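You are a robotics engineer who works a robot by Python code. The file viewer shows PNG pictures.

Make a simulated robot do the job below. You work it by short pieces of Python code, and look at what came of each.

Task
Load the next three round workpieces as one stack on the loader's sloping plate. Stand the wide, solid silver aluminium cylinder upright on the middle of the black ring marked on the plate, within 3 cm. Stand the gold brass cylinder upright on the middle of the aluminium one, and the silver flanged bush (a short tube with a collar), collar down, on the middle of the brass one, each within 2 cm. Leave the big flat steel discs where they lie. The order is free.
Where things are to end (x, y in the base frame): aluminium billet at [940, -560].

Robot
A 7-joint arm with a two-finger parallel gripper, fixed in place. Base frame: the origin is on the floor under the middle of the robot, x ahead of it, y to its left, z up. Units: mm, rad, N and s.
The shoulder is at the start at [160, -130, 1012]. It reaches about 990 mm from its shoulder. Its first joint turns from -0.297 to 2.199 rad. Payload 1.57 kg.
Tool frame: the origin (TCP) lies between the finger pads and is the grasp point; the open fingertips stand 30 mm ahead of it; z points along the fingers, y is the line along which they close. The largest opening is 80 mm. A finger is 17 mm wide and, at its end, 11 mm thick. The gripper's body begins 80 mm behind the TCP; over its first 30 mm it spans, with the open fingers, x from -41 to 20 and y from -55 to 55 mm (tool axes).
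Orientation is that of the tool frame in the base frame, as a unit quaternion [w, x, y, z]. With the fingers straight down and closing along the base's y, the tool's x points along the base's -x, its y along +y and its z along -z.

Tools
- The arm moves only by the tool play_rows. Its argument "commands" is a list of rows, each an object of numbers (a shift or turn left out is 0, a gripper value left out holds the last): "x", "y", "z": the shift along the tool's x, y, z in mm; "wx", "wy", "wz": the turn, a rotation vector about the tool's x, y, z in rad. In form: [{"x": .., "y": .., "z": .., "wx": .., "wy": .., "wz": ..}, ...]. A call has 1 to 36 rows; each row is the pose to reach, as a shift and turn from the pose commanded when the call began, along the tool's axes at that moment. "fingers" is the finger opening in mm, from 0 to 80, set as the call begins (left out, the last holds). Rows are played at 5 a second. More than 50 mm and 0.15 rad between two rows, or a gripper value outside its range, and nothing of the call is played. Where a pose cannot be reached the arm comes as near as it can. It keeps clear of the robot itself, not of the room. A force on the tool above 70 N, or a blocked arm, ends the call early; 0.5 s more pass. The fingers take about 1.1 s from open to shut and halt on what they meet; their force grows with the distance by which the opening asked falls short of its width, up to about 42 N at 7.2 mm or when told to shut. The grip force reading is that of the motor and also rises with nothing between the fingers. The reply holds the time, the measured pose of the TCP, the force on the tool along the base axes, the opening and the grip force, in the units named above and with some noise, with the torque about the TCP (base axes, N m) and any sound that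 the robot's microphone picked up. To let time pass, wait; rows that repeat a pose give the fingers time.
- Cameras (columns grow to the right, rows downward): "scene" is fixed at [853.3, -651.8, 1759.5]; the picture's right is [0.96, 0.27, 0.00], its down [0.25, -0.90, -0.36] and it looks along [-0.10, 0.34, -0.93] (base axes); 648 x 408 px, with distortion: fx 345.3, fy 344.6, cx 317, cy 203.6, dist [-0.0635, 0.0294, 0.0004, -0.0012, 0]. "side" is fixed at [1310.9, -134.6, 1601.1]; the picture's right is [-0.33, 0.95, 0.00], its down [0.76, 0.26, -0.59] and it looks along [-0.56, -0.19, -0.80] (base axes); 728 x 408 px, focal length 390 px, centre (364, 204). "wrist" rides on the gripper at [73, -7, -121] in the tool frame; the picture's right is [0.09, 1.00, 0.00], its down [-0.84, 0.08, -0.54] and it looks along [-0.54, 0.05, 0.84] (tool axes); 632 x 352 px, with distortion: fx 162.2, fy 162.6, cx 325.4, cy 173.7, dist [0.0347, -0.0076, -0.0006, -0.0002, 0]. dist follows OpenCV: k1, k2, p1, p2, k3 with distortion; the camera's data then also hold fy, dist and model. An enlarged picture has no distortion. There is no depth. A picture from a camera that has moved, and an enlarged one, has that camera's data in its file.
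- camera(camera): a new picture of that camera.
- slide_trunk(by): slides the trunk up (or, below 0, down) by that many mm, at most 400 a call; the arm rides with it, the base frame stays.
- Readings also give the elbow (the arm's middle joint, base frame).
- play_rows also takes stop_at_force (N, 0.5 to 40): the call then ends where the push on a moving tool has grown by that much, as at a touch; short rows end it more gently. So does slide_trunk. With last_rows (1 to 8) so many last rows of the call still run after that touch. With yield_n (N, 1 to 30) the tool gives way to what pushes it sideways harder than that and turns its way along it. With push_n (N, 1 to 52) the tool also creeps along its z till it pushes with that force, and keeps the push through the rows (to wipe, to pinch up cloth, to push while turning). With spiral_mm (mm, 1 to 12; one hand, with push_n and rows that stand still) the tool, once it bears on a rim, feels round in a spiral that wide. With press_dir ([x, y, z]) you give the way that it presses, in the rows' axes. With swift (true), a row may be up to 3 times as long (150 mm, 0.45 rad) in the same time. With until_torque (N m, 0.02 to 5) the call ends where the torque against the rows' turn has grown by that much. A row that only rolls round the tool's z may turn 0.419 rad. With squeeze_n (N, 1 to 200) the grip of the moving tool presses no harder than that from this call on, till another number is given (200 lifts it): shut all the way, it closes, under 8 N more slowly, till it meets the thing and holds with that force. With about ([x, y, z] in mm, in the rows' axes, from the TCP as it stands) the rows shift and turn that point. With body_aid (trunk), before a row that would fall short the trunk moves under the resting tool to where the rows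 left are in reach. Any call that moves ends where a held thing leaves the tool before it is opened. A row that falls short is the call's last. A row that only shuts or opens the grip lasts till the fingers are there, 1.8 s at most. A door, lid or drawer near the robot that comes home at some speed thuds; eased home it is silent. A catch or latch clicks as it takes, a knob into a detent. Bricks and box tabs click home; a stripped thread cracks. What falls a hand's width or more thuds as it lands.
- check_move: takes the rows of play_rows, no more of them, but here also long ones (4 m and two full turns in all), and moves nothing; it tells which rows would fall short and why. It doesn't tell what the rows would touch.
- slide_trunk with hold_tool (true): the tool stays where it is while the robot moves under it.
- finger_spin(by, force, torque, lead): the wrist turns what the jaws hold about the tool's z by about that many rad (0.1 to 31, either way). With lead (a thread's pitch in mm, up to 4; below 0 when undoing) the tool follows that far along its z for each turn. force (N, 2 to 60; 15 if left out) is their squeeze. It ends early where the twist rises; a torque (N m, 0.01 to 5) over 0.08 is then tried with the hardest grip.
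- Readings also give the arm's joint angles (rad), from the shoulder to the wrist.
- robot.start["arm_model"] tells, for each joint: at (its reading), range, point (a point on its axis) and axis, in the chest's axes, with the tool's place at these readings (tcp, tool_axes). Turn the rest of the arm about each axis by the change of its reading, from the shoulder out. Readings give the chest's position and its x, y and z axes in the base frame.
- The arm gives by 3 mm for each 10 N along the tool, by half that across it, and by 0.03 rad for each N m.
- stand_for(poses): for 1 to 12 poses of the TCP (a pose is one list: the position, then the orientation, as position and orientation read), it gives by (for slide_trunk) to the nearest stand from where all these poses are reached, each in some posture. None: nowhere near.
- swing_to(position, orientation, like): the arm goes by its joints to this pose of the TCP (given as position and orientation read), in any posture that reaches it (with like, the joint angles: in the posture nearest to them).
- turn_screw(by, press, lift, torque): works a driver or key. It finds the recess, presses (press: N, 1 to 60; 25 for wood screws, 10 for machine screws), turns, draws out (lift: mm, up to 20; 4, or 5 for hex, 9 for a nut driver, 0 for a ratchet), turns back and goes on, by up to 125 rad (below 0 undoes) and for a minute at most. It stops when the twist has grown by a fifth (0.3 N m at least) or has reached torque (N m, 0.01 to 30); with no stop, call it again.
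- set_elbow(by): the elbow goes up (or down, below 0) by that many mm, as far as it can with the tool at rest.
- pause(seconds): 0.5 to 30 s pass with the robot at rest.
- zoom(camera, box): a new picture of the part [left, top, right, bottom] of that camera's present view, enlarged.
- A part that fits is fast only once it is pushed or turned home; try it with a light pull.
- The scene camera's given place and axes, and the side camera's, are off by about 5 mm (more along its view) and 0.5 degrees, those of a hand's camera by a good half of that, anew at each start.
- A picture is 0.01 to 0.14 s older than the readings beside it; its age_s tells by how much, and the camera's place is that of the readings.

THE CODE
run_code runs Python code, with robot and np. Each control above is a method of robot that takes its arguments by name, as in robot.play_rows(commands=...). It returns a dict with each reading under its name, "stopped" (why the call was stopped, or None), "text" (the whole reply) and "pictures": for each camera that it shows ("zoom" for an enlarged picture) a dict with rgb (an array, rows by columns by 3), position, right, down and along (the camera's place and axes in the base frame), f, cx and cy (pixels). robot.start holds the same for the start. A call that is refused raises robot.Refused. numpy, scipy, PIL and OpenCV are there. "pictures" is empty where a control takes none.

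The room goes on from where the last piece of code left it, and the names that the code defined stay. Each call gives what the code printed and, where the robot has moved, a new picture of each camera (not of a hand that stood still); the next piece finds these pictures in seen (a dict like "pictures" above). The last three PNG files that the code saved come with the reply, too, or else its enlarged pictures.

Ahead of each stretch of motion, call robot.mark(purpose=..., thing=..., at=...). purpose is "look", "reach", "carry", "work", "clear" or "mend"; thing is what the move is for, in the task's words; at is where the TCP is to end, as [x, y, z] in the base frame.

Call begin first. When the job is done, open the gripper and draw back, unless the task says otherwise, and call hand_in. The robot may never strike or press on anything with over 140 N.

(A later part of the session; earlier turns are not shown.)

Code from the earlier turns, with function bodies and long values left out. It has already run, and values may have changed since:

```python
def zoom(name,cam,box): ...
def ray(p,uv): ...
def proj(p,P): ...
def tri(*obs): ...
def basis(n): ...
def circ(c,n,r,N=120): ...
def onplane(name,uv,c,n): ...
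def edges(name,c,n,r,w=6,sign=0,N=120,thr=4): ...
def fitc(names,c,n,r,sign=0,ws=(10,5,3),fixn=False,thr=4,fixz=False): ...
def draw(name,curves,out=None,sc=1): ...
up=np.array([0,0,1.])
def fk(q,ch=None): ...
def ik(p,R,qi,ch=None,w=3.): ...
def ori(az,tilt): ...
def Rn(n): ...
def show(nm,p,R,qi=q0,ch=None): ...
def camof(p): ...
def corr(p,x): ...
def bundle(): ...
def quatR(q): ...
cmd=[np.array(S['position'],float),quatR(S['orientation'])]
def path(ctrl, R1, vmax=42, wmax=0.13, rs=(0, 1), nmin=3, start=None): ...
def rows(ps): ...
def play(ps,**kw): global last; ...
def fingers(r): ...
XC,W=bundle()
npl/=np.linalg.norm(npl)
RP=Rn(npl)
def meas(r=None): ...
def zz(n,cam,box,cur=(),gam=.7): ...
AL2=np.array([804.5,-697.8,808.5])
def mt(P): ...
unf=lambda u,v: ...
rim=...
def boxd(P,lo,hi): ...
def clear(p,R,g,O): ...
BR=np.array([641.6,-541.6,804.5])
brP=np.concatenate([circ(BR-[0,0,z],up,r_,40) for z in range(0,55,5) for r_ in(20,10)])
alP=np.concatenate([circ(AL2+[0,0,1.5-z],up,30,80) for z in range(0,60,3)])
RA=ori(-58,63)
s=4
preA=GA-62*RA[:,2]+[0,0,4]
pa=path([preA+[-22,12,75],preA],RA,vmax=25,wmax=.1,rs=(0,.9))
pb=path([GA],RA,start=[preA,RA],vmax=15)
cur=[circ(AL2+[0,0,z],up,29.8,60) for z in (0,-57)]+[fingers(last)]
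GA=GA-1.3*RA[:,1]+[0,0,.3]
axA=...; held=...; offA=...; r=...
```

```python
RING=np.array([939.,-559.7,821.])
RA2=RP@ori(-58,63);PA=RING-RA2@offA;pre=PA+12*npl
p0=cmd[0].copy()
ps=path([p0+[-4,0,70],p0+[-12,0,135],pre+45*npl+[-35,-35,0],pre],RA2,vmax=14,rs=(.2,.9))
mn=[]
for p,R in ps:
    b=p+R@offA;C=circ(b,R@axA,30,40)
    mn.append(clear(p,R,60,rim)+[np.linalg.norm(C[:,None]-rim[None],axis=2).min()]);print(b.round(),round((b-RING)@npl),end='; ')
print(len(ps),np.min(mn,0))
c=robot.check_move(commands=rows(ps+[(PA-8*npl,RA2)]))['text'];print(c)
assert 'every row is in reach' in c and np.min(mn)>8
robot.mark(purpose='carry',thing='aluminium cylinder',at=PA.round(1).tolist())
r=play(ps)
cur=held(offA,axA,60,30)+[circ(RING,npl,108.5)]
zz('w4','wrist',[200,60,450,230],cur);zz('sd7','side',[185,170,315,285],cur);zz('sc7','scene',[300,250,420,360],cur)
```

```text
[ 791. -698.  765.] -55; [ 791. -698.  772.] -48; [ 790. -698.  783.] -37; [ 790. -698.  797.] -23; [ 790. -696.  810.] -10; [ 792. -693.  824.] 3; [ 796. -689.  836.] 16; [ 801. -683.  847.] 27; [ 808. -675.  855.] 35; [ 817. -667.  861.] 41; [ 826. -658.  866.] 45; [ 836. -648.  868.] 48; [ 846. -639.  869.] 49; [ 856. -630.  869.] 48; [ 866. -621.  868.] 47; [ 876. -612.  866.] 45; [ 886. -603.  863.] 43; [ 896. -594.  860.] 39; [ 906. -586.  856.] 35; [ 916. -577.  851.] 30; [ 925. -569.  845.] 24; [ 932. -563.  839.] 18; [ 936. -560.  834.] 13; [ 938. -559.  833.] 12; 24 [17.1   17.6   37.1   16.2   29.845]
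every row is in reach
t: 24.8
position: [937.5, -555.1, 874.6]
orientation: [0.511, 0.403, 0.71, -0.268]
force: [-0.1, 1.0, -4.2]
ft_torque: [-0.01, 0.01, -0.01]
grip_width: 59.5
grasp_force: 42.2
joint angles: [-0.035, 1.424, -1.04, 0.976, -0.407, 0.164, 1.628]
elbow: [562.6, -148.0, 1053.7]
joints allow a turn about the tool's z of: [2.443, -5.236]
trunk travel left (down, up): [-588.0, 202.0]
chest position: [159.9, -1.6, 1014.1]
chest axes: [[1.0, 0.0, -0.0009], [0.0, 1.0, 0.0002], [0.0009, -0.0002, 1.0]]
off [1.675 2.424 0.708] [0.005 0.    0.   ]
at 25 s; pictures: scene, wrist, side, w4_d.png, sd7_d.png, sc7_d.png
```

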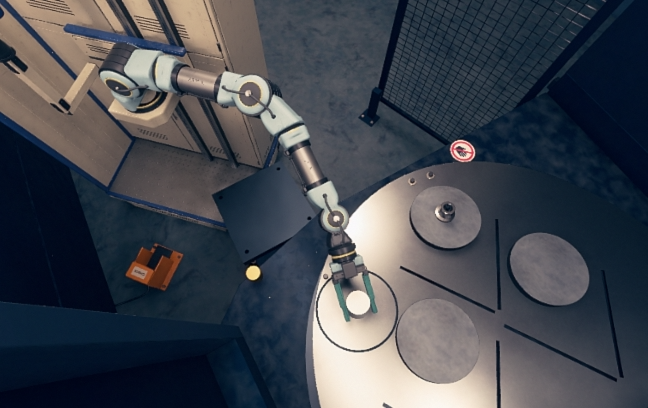

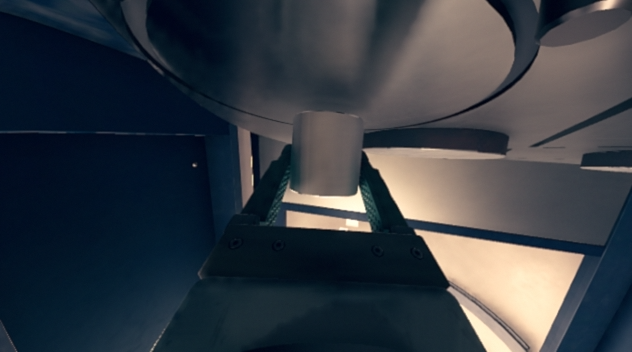

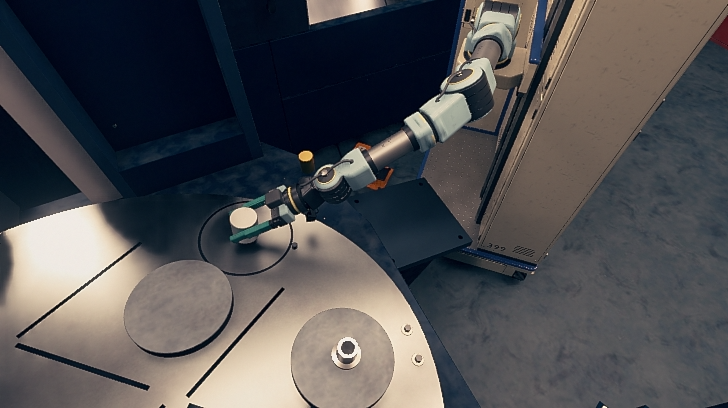

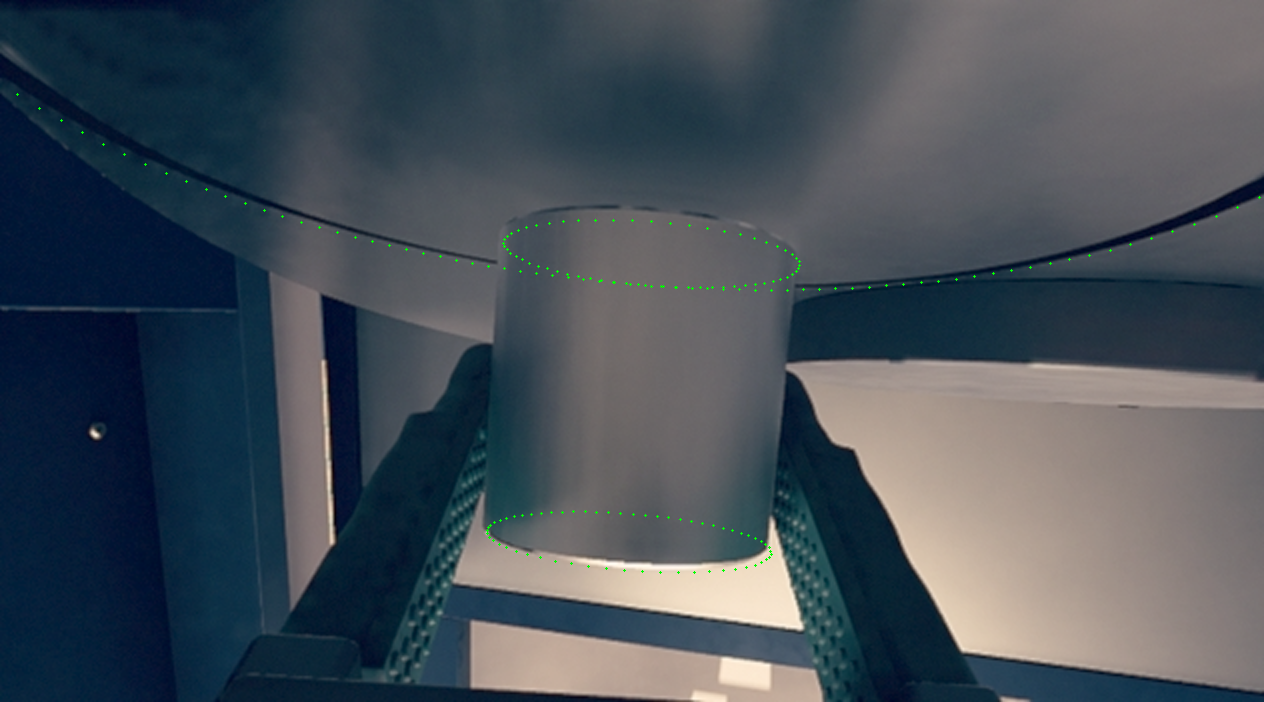

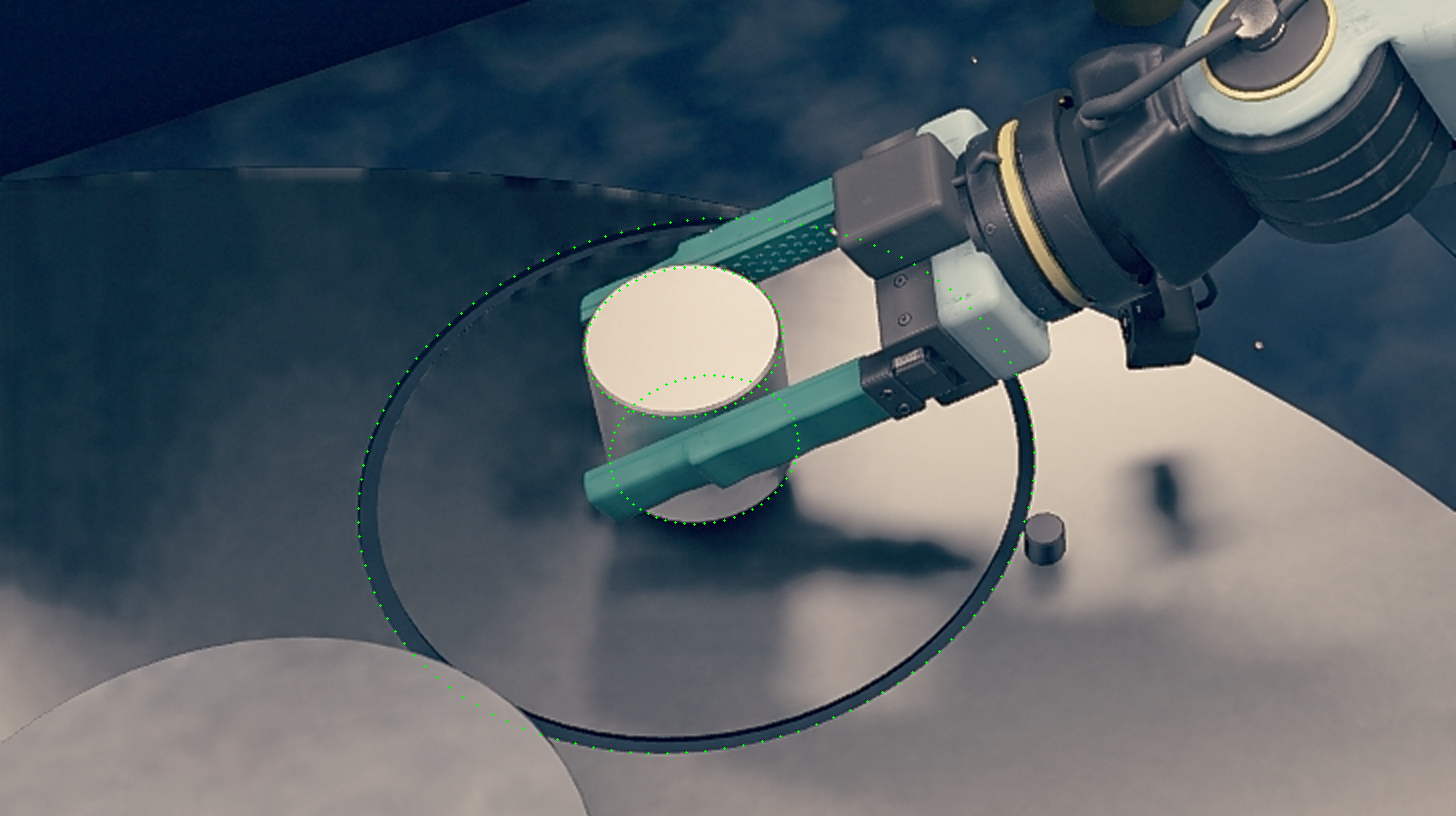

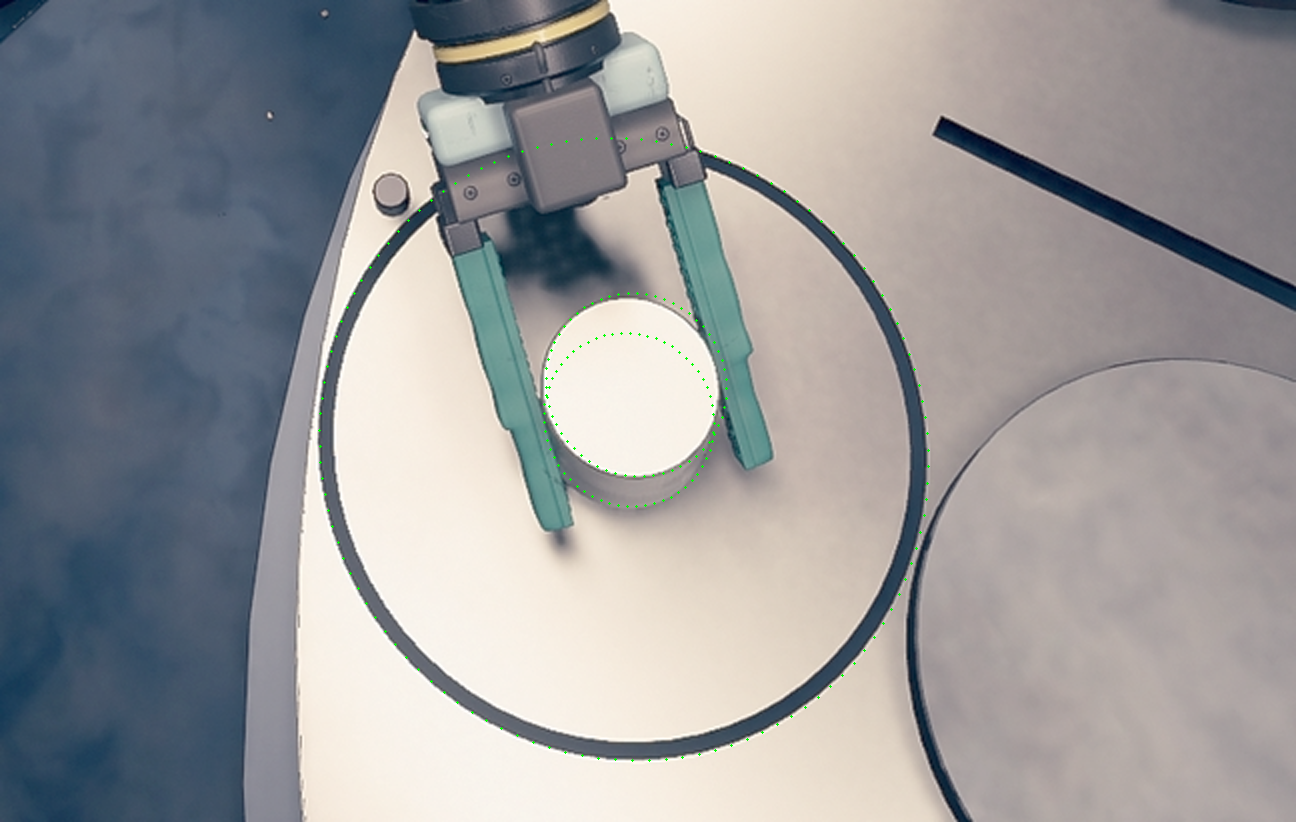

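```python
def lower(d,step=2.2,f=3,side=np.zeros(3)):
    p0,R0=cmd[0].copy(),cmd[1].copy();N=int(np.ceil(d/step))
    return play([(p0-npl*d*(i+1)/N+np.array(side)*min(1,(i+1)/3),R0) for i in range(N)],stop_at_force=f)
r=lower(20,side=[-.5,-1.8,0])
p,R=meas();print(p+R@offA,R@axA)
zz('w4','wrist',[230,80,430,210],held(offA,axA,60,30))
```

```text
t: 27.1
position: [938.3, -559.7, 863.0]
orientation: [0.513, 0.402, 0.71, -0.268]
force: [0.9, 0.1, -3.0]
ft_torque: [-0.04, -0.06, 0.02]
grip_width: 59.5
grasp_force: 42.3
joint angles: [-0.024, 1.452, -1.051, 0.951, -0.394, 0.164, 1.641]
elbow: [564.4, -155.4, 1042.3]
joints allow a turn about the tool's z of: [2.443, -5.236]
trunk travel left (down, up): [-589.0, 201.0]
chest position: [159.9, -1.6, 1014.1]
chest axes: [[1.0, 0.0, -0.0009], [0.0, 1.0, 0.0001], [0.0009, -0.0001, 1.0]]
stopped in row 9: the force on the tool changed by as much as was asked; the commanded pose now lies on the row's line, as far along as the tool got
off [1.054 1.605 8.917] [ 0.002 -0.002  0.003]
[ 940.402 -560.58   821.995] [-0.098  0.1    0.99 ]
at 27 s; pictures: scene, wrist, side, w4_d.png
```

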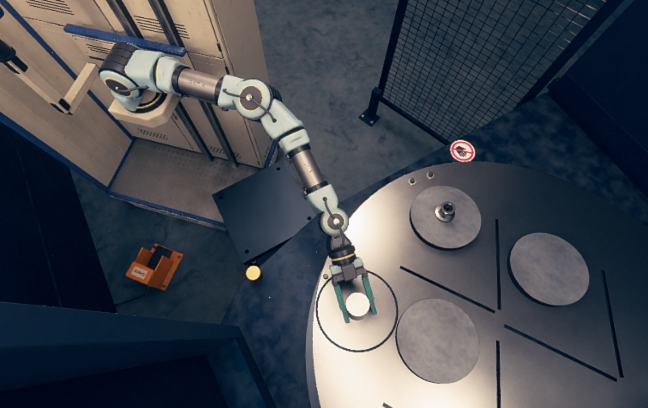

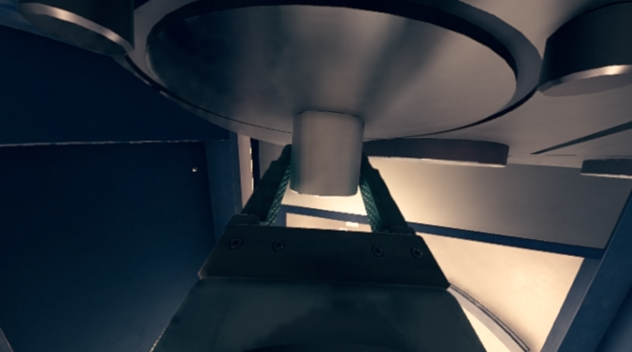

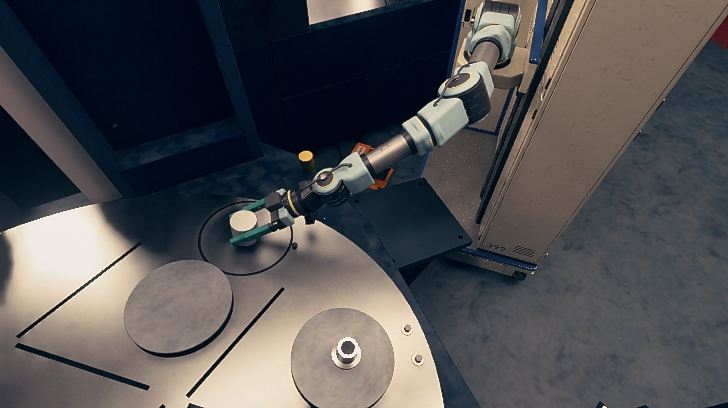

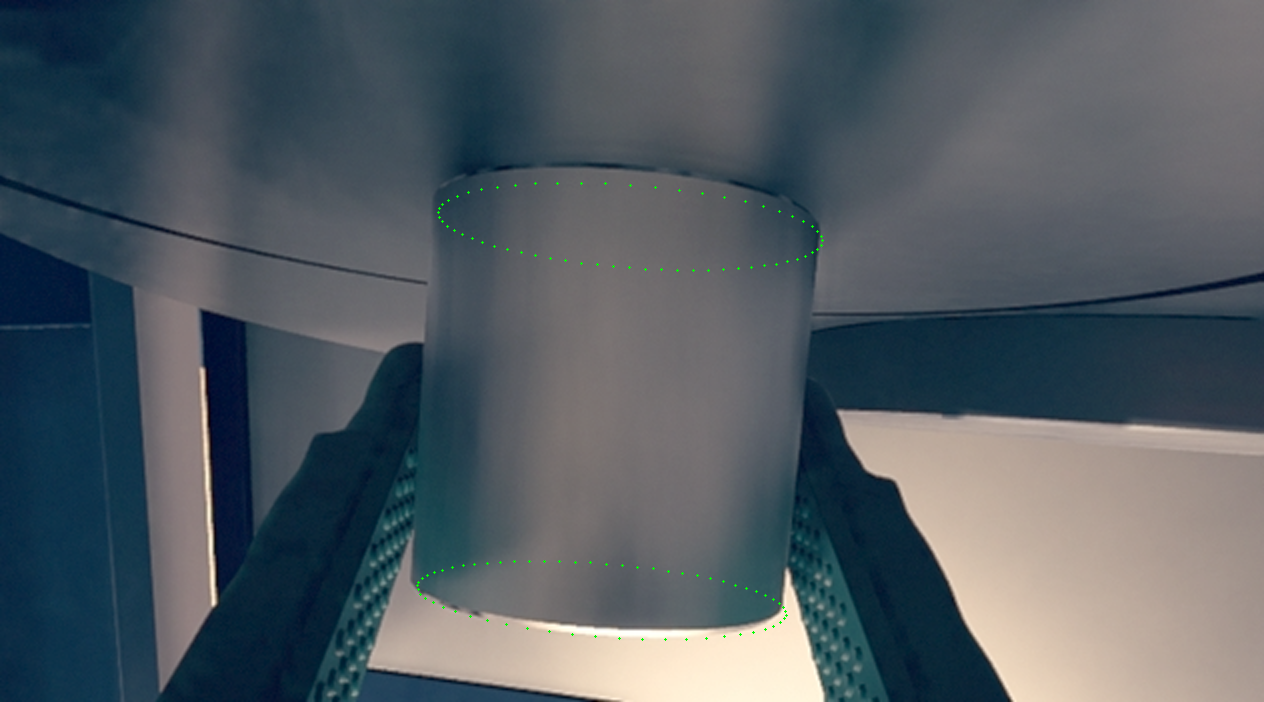

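```python
ALB=np.array([940.2,-560.6,821.3])
alP=np.concatenate([circ(ALB+z*npl,npl,r_,60) for z in range(0,61,4) for r_ in(30,15)])
pinP=np.concatenate([circ(W[k]-z*npl,npl,7,12) for k in('pin1','pin2') for z in(0,6,12)])
RB=ori(-52,58);GB=np.r_[BR[:2],783.]+4*RB[:,2];preB=GB-66*RB[:,2]
p0,R0=cmd[0]-.5*npl,cmd[1].copy()
ps=path([p0-125*R0[:,2]+30*npl,preB-100*RB[:,2]+[0,0,25],preB],RB,vmax=38,rs=(.15,.9),start=[p0,R0])
print(len(ps),[np.min([clear(p,R,78,O) for p,R in ps],0) for O in(alP,pinP,brP,rim)])
c=robot.check_move(commands=rows(ps+[(GB,RB)]))['text'];print(c)
assert 'every row is in reach' in c
robot.mark(purpose='clear',thing='aluminium cylinder',at=p0.round(1).tolist())
r=play([(p0,R0)],fingers=78)
print(r['grip_width'])
if r['grip_width']>72:
    robot.mark(purpose='reach',thing='brass cylinder',at=GB.round(1).tolist())
    r=play(ps)
    zz('w9','wrist',[230,70,420,190],[circ(BR-[0,0,z],up,20,40) for z in(0,53)]+[fingers(last)])
cur=[circ(ALB+z*npl,npl,30,60) for z in(1,59)]+[circ(RING,npl,108.5)]
zz('sd7','side',[185,190,315,285],cur);zz('sc7','scene',[300,260,420,360],cur)
```

```text
14 [array([ 0.9,  8.9, 47.5, 87.4]), array([65.8, 64.5, 54.9, 32.3]), array([ 25.2,  45.8, 113.7, 150.2]), array([49.4, 46.3, 63.7,  8.3])]
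every row is in reach
t: 27.9
position: [938.3, -559.7, 862.5]
orientation: [0.511, 0.403, 0.711, -0.267]
force: [-0.3, 0.7, -0.2]
ft_torque: [0.01, 0.0, -0.07]
grip_width: 78.5
grasp_force: 0.1
joint angles: [-0.023, 1.454, -1.051, 0.949, -0.394, 0.164, 1.641]
elbow: [564.4, -155.4, 1042.3]
joints allow a turn about the tool's z of: [2.443, -5.236]
trunk travel left (down, up): [-589.0, 201.0]
chest position: [159.8, -1.6, 1014.1]
chest axes: [[1.0, 0.0, -0.0007], [0.0, 1.0, 0.0], [0.0007, 0.0, 1.0]]
off [-0.048  0.05  -0.005] [ 0.005  0.003 -0.001]
78.5
t: 32.6
position: [608.0, -499.9, 816.1]
orientation: [0.437, 0.386, 0.784, -0.213]
force: [0.3, 0.3, 0.0]
ft_torque: [0.01, -0.04, 0.02]
grip_width: 78.5
grasp_force: 0.0
joint angles: [0.258, 0.794, -0.377, 2.239, 0.232, -0.798, 0.271]
elbow: [459.3, -223.7, 1270.9]
joints allow a turn about the tool's z of: [4.887, -4.189]
trunk travel left (down, up): [-589.0, 201.0]
chest position: [159.5, -1.6, 1014.2]
chest axes: [[1.0, 0.0, -0.0006], [0.0, 1.0, 0.0001], [0.0006, -0.0001, 1.0]]
off [-1.229  0.267  0.245] [-0.    -0.005 -0.006]
at 33 s; pictures: scene, wrist, side, w9_d.png, sd7_d.png, sc7_d.png
```

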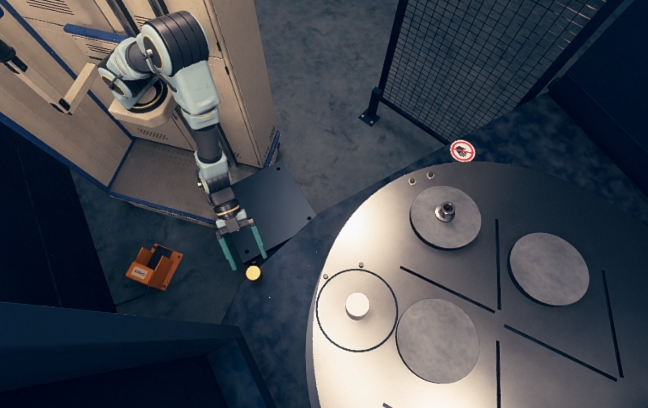

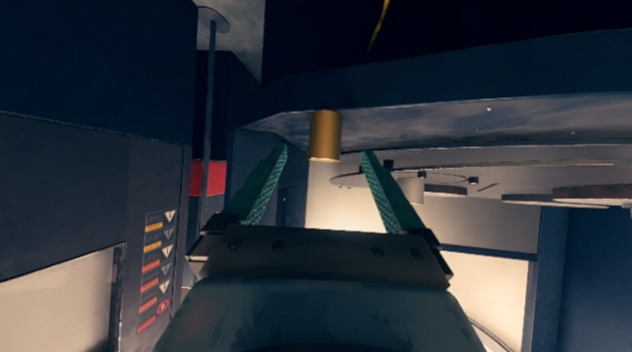

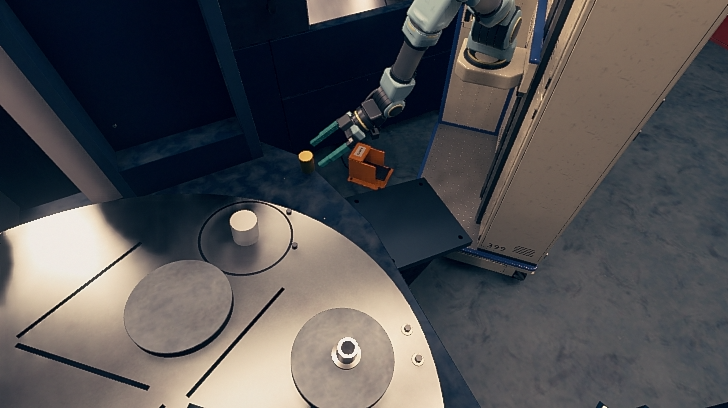

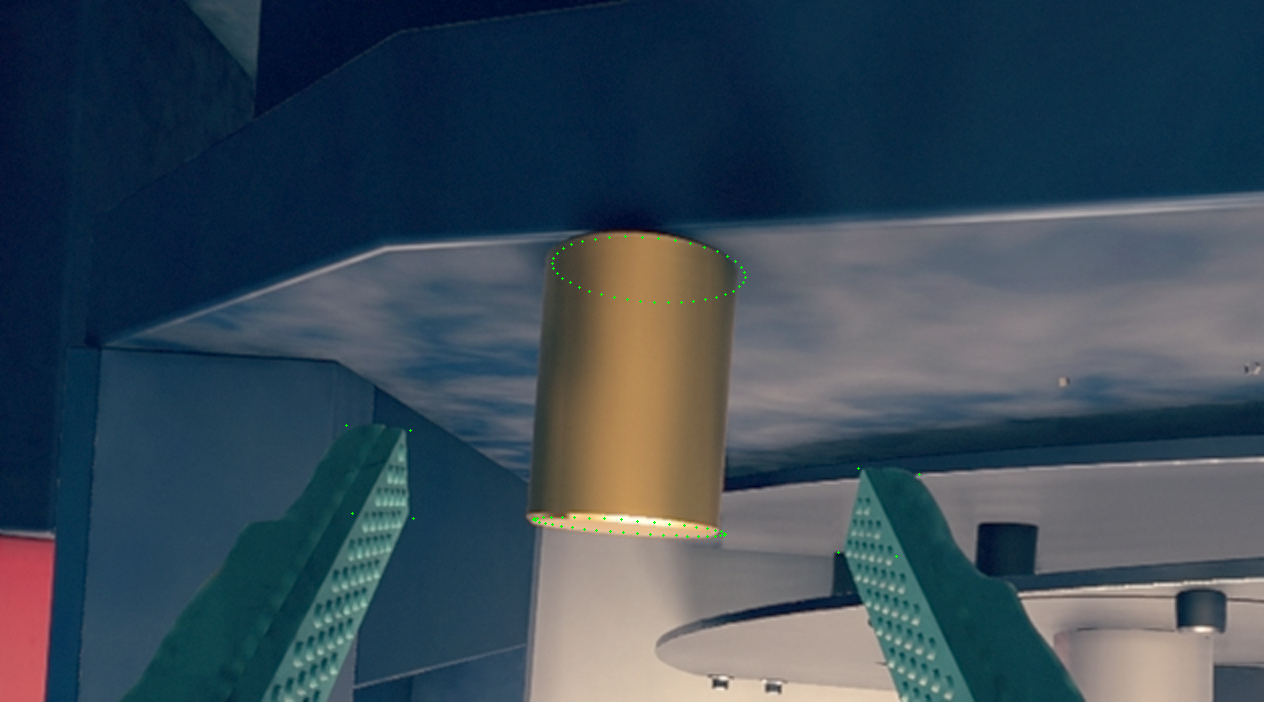

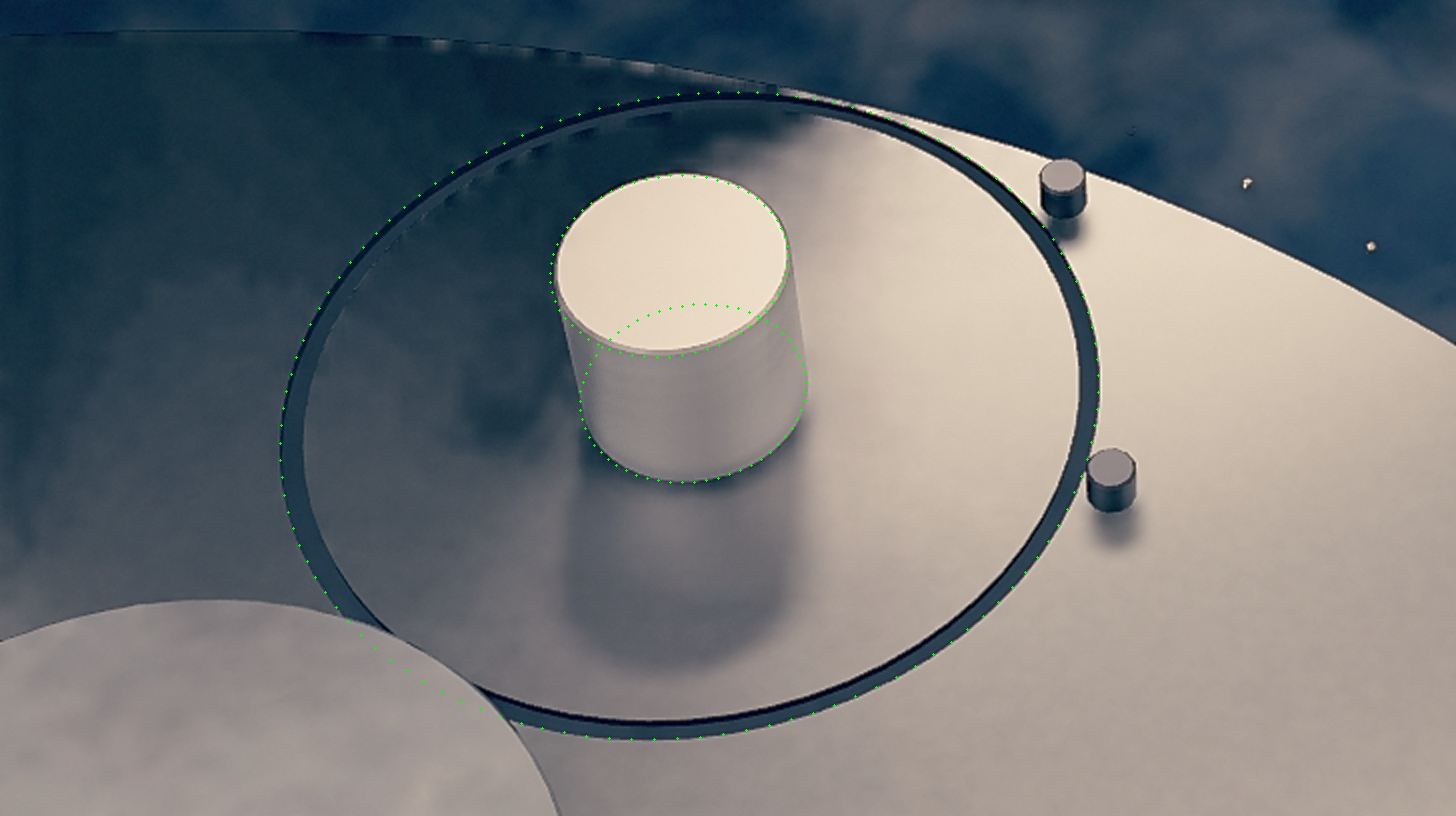

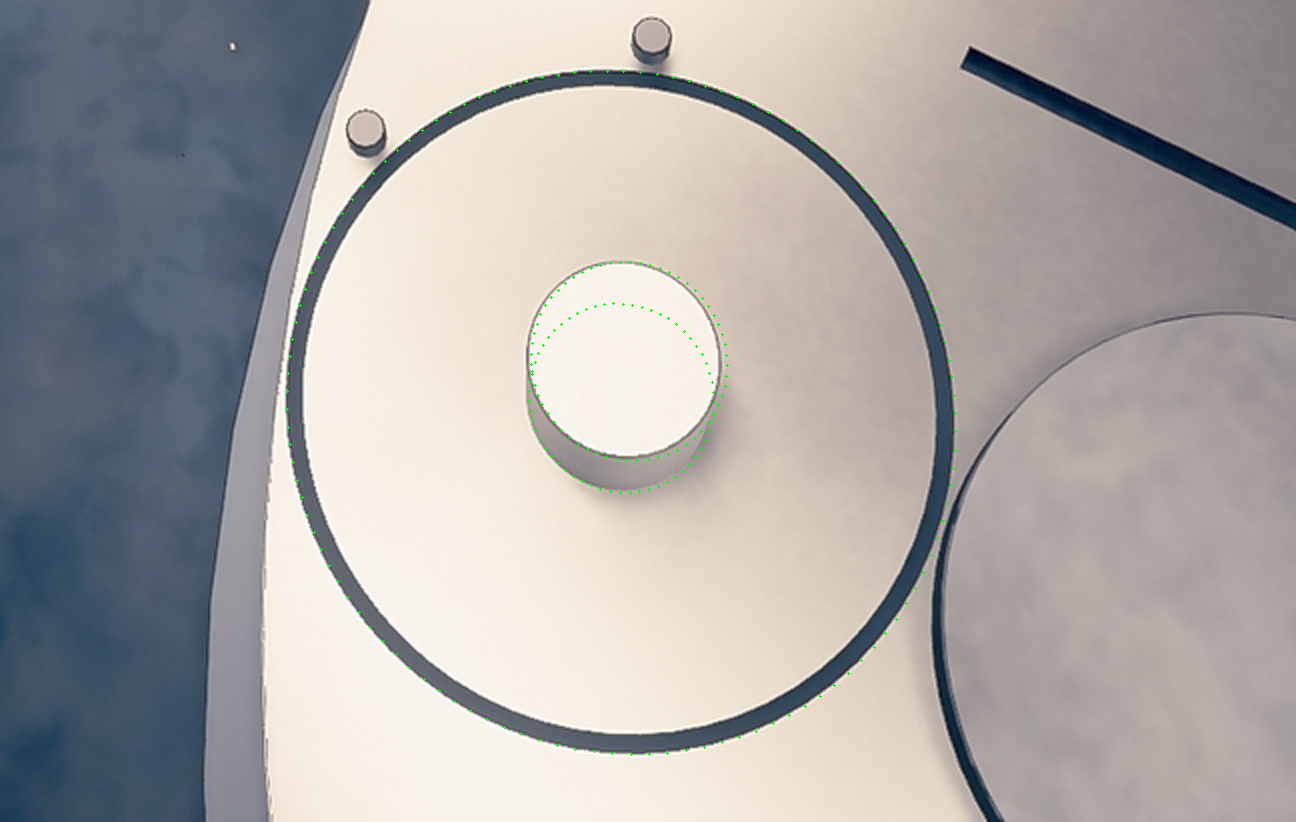

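```python
alt=fitc(['sc7_c','sd7_c'],ALB+60*npl,npl,29,sign=-1,ws=(4,3,2),thr=2,fixn=True)
GB=GB-.6*RB[:,1]
r=play(path([GB],RB,vmax=20),fingers=60)
if not r['stopped'] and np.linalg.norm(r['force'])<4:
    r=play([(GB,RB)],fingers=0)
    p,R=meas();offB=R.T@(np.r_[BR[:2],750.3]-p);print(offB);offB[1]=0;axB=R.T@up
    zz('w7','wrist',[240,90,420,230],held(offB,axB,54.5,20))
```

```text
['sc7_c', 'sd7_c'] c [ 932.971 -554.856  879.559] n [-0.096  0.099  0.99 ] tilt 7.93 r 28.99 med 0.12 {'sc7_c': 120, 'sd7_c': 120}
t: 34.1
position: [642.6, -542.9, 780.1]
orientation: [0.435, 0.383, 0.786, -0.215]
force: [0.6, 0.0, 0.0]
ft_torque: [-0.01, 0.02, 0.0]
grip_width: 60.8
grasp_force: 0.2
joint angles: [0.323, 0.922, -0.365, 2.044, 0.211, -0.731, 0.276]
elbow: [481.3, -252.3, 1227.4]
joints allow a turn about the tool's z of: [4.887, -4.538]
trunk travel left (down, up): [-589.0, 201.0]
chest position: [159.6, -1.7, 1014.1]
chest axes: [[1.0, 0.0, -0.0006], [0.0, 1.0, 0.0002], [0.0006, -0.0002, 1.0]]
off [-0.616  1.742 -0.78 ] [-0.004  0.003 -0.002]
t: 35.3
position: [642.8, -543.3, 781.5]
orientation: [0.435, 0.383, 0.786, -0.215]
force: [-0.5, 1.8, 2.0]
mean force: [-0.94, 0.46, 1.37]
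ft_torque: [0.02, -0.01, 0.04]
grip_width: 39.5
grasp_force: 42.2
joint angles: [0.323, 0.92, -0.363, 2.047, 0.211, -0.733, 0.276]
elbow: [480.8, -254.8, 1227.4]
joints allow a turn about the tool's z of: [4.887, -4.538]
trunk travel left (down, up): [-589.0, 201.0]
chest position: [159.5, -1.6, 1014.2]
chest axes: [[1.0, 0.0, -0.0005], [0.0, 1.0, 0.0001], [0.0005, -0.0001, 1.0]]
off [-0.416  1.342  0.62 ] [-0.004  0.003 -0.002]
[27.575  0.246 14.743]
at 35 s; pictures: scene, wrist, side, w7_d.png
```

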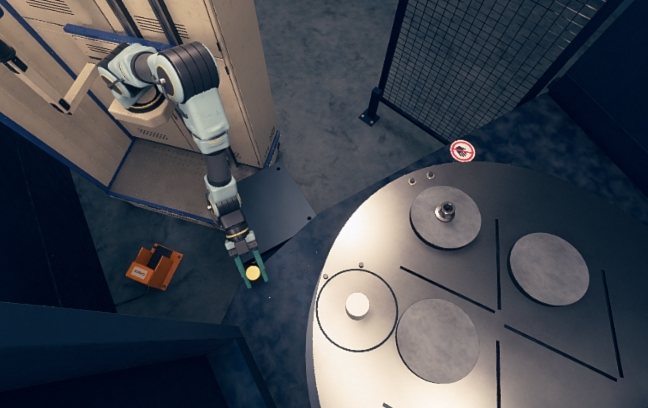

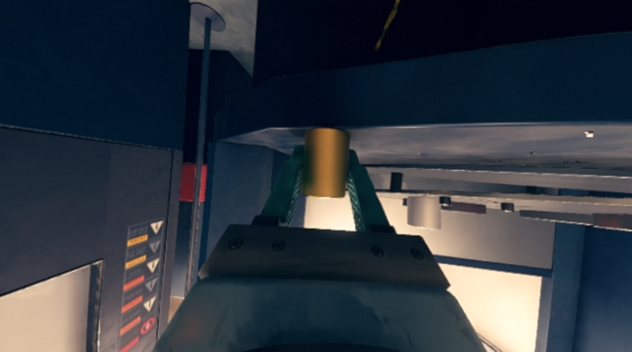

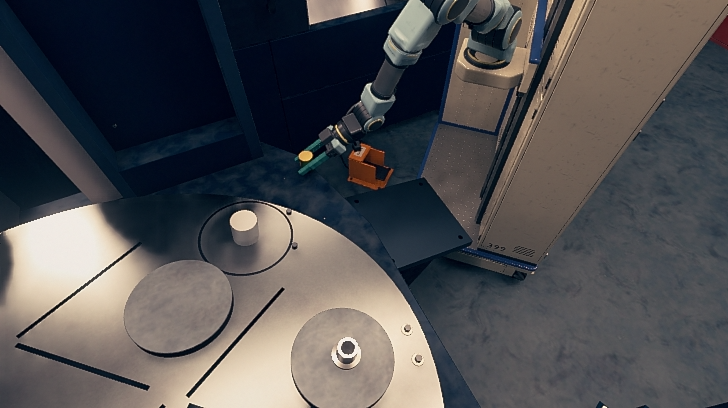

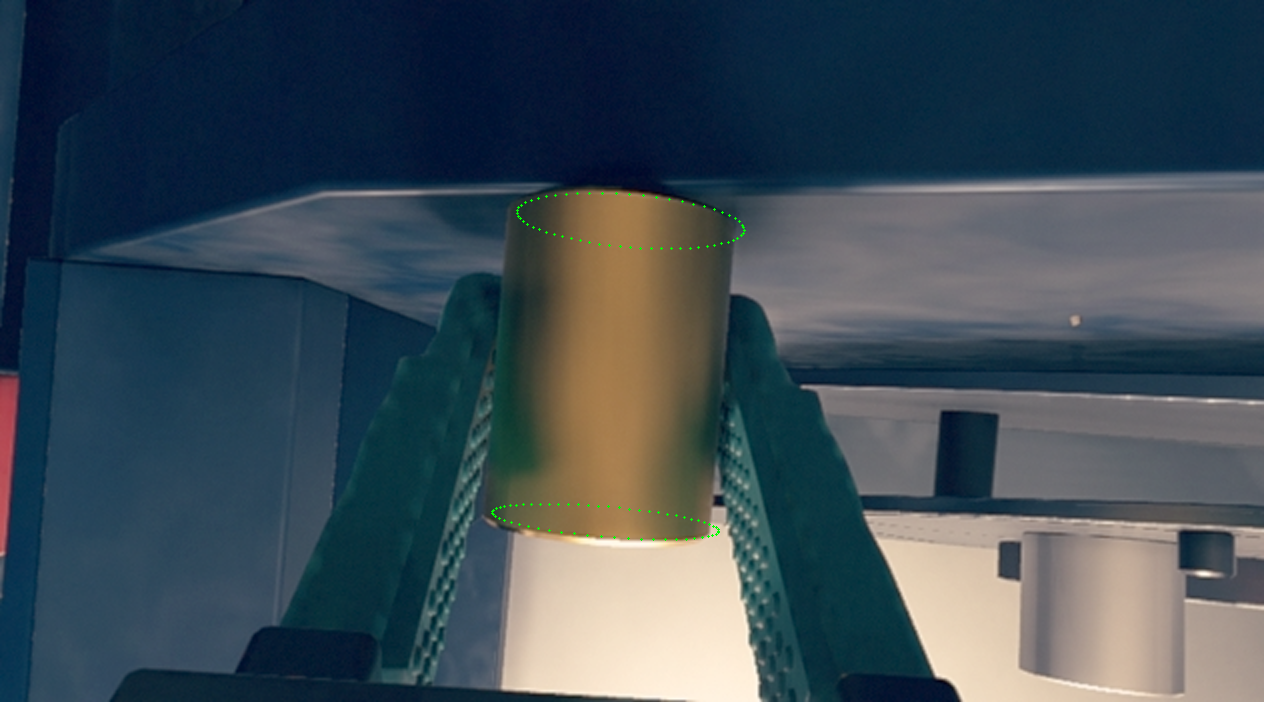

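```python
ALT=np.array([933.3,-554.9,880.]);uphill=RP@np.array([.696,-.718,0])
alP=np.concatenate([circ(ALT-z*npl,npl,r_,60) for z in range(0,61,4) for r_ in(30,20,10,1)])
RB2=RP@ori(-48,58)@(RB.T@meas()[1])@np.eye(3);RB2=RP@ori(-48,58)
PB=ALT+1.5*uphill-RB2@offB;pre=PB+13*npl
p0=cmd[0].copy()
ps=path([p0+[8,0,70],p0+[130,0,130],pre+48*npl+[-45,0,0],pre],RB2,vmax=16,rs=(.1,.9))
mn=[]
for p,R in ps:
    b=p+R@offB;C=circ(b,R@axB,20,30);O=np.r_[rim,pinP,alP]
    mn.append(clear(p,R,40,O)+[np.linalg.norm(C[:,None]-O[None],axis=2).min()]);print(b.round(),end='; ')
print(len(ps),np.min(mn,0))
c=robot.check_move(commands=rows(ps+[(PB-8*npl,RB2)]))['text'];print(c)
assert 'every row is in reach' in c and np.min(mn)>10
robot.mark(purpose='carry',thing='brass cylinder',at=PB.round(1).tolist())
r=play(ps)
p,R=meas();print('bottom rel',RP.T@(p+R@offB-ALT),R@axB)
cur=held(offB,axB,54.5,20)+[circ(ALT,npl,30,60)]
zz('w4','wrist',[230,50,430,210],cur);zz('sd7','side',[195,175,305,255],cur);zz('sc7','scene',[315,260,405,335],cur)
```

```text
[ 642. -543.  752.]; [ 644. -543.  760.]; [ 649. -543.  772.]; [ 656. -543.  785.]; [ 666. -543.  797.]; [ 677. -543.  808.]; [ 688. -544.  819.]; [ 700. -544.  828.]; [ 713. -544.  837.]; [ 726. -545.  846.]; [ 739. -545.  854.]; [ 752. -545.  862.]; [ 766. -546.  870.]; [ 780. -546.  877.]; [ 794. -547.  883.]; [ 808. -548.  889.]; [ 823. -548.  895.]; [ 838. -549.  900.]; [ 852. -550.  904.]; [ 868. -550.  907.]; [ 883. -551.  909.]; [ 899. -552.  908.]; [ 914. -553.  905.]; [ 925. -554.  899.]; [ 931. -555.  895.]; [ 933. -555.  893.]; 26 [21.2   35.7   82.8   69.1   12.919]
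every row is in reach
t: 41.0
position: [931.1, -553.3, 923.3]
orientation: [0.496, 0.344, 0.766, -0.222]
force: [0.3, 0.0, -5.5]
ft_torque: [0.0, 0.0, 0.03]
grip_width: 39.5
grasp_force: 42.0
joint angles: [0.024, 1.204, -0.845, 1.105, 0.709, 0.017, 0.157]
elbow: [544.8, -165.3, 1134.3]
joints allow a turn about the tool's z of: [3.491, -6.283]
trunk travel left (down, up): [-589.0, 201.0]
chest position: [160.0, -1.7, 1014.1]
chest axes: [[1.0, 0.0, -0.001], [0.0, 1.0, 0.0002], [0.001, -0.0002, 1.0]]
off [-0.387 -0.157 -0.972] [-0.001  0.004 -0.006]
bottom rel [ 0.425 -1.188 12.063] [-0.094  0.097  0.991]
at 41 s; pictures: scene, wrist, side, w4_d.png, sd7_d.png, sc7_d.png
```

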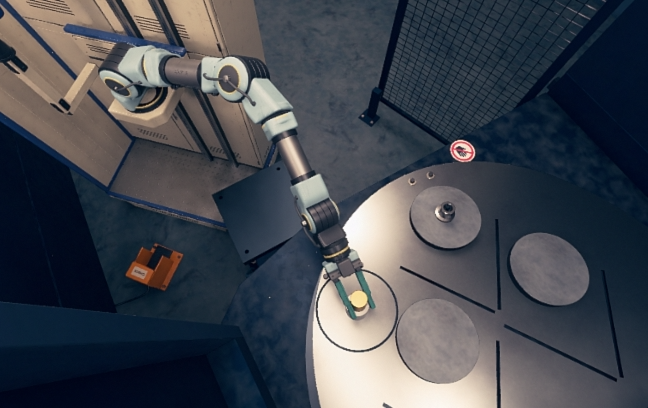

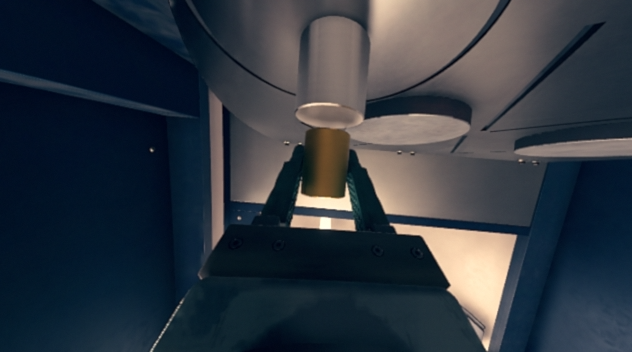

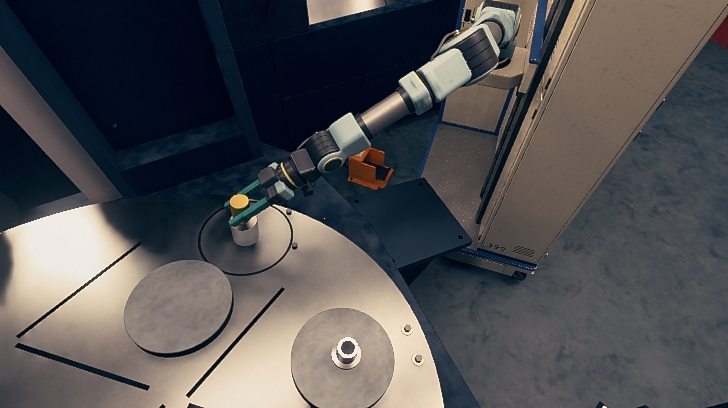

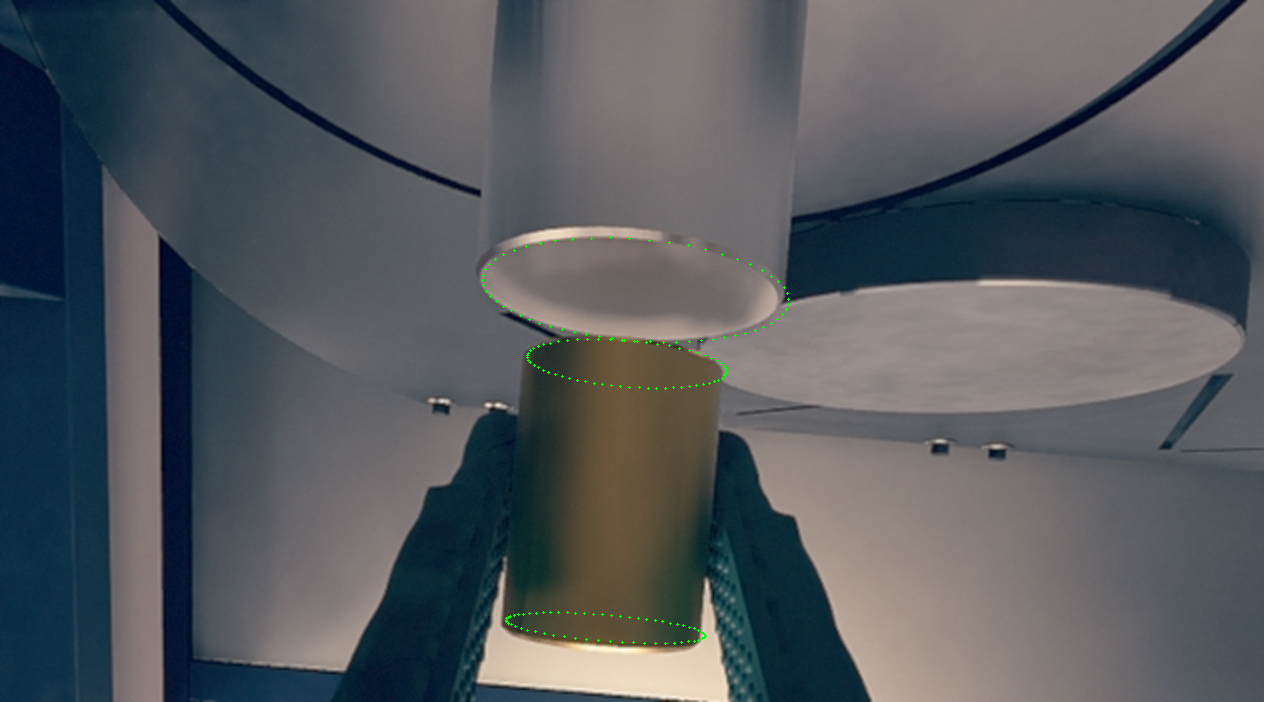

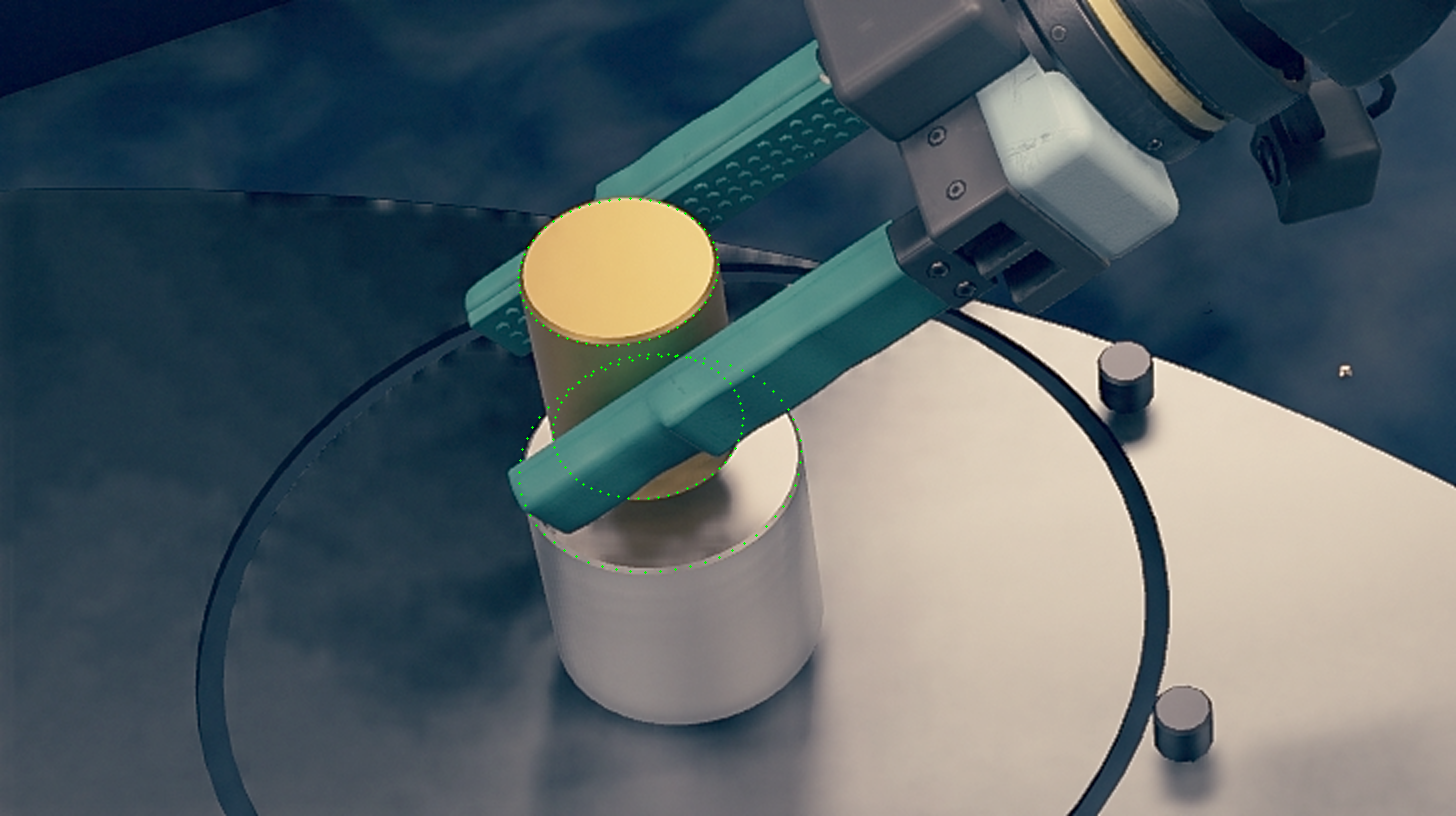

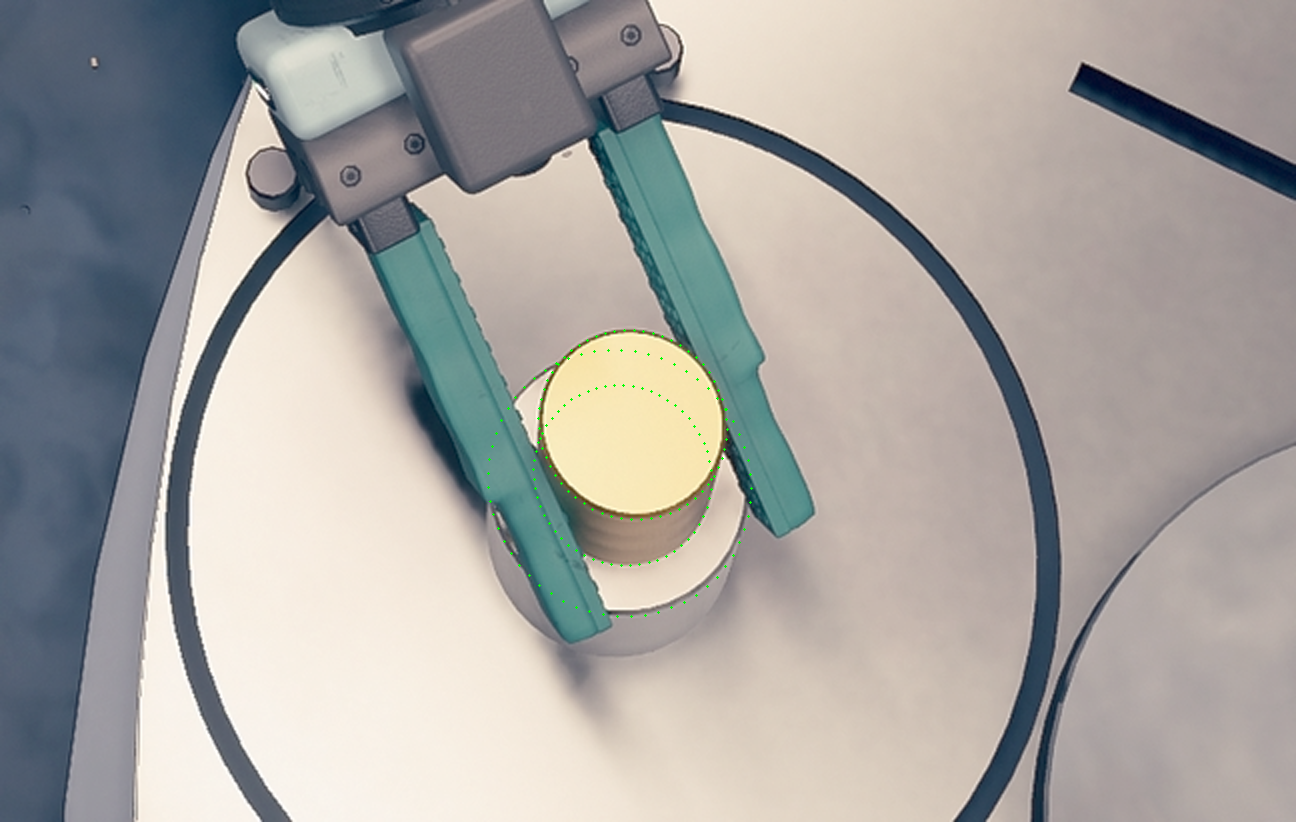

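```python
r=lower(18,f=4)
p,R=meas();print('bottom rel',RP.T@(p+R@offB-ALT),R@axB)
zz('w4','wrist',[230,70,430,210],held(offB,axB,54.5,20))
zz('scb','scene',[405,178,490,246]);zz('sdb','side',[300,318,400,386])
bu=fitc(['scb_c','sdb_c'],W['bush'],npl,19.4,ws=(5,3,2),fixn=True,thr=2)
BT=bu[0]
cur=[circ(BT,npl,19.2,50),circ(BT-32*npl,npl,19.2,50),circ(BT-32*npl,npl,27.5,50),circ(BT-38*npl,npl,27.5,50)]
zz('scb','scene',[405,178,490,246],cur);zz('sdb','side',[300,318,400,386],cur)
```

```text
t: 43.2
position: [931.9, -554.0, 911.4]
orientation: [0.497, 0.343, 0.765, -0.222]
force: [0.3, -0.6, -3.0]
ft_torque: [-0.02, -0.05, 0.0]
grip_width: 39.5
grasp_force: 42.0
joint angles: [0.026, 1.223, -0.84, 1.1, 0.712, 0.002, 0.164]
elbow: [546.5, -167.3, 1126.7]
joints allow a turn about the tool's z of: [4.887, -6.283]
trunk travel left (down, up): [-589.0, 201.0]
chest position: [159.9, -1.7, 1014.1]
chest axes: [[1.0, 0.0, -0.0009], [0.0, 1.0, 0.0002], [0.0009, -0.0002, 1.0]]
stopped in row 9: the force on the tool changed by as much as was asked; the commanded pose now lies on the row's line, as far along as the tool got
off [-1.316  0.925  4.956] [-0.003  0.002 -0.005]
bottom rel [ 0.142 -0.766  0.124] [-0.096  0.099  0.99 ]
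['scb_c', 'sdb_c'] c [1118.045 -234.268  871.561] n [-0.096  0.099  0.99 ] tilt 7.93 r 19.13 med 0.09 {'scb_c': 86, 'sdb_c': 116}
at 43 s; pictures: scene, wrist, side, w4_d.png, scb_d.png, sdb_d.png
```

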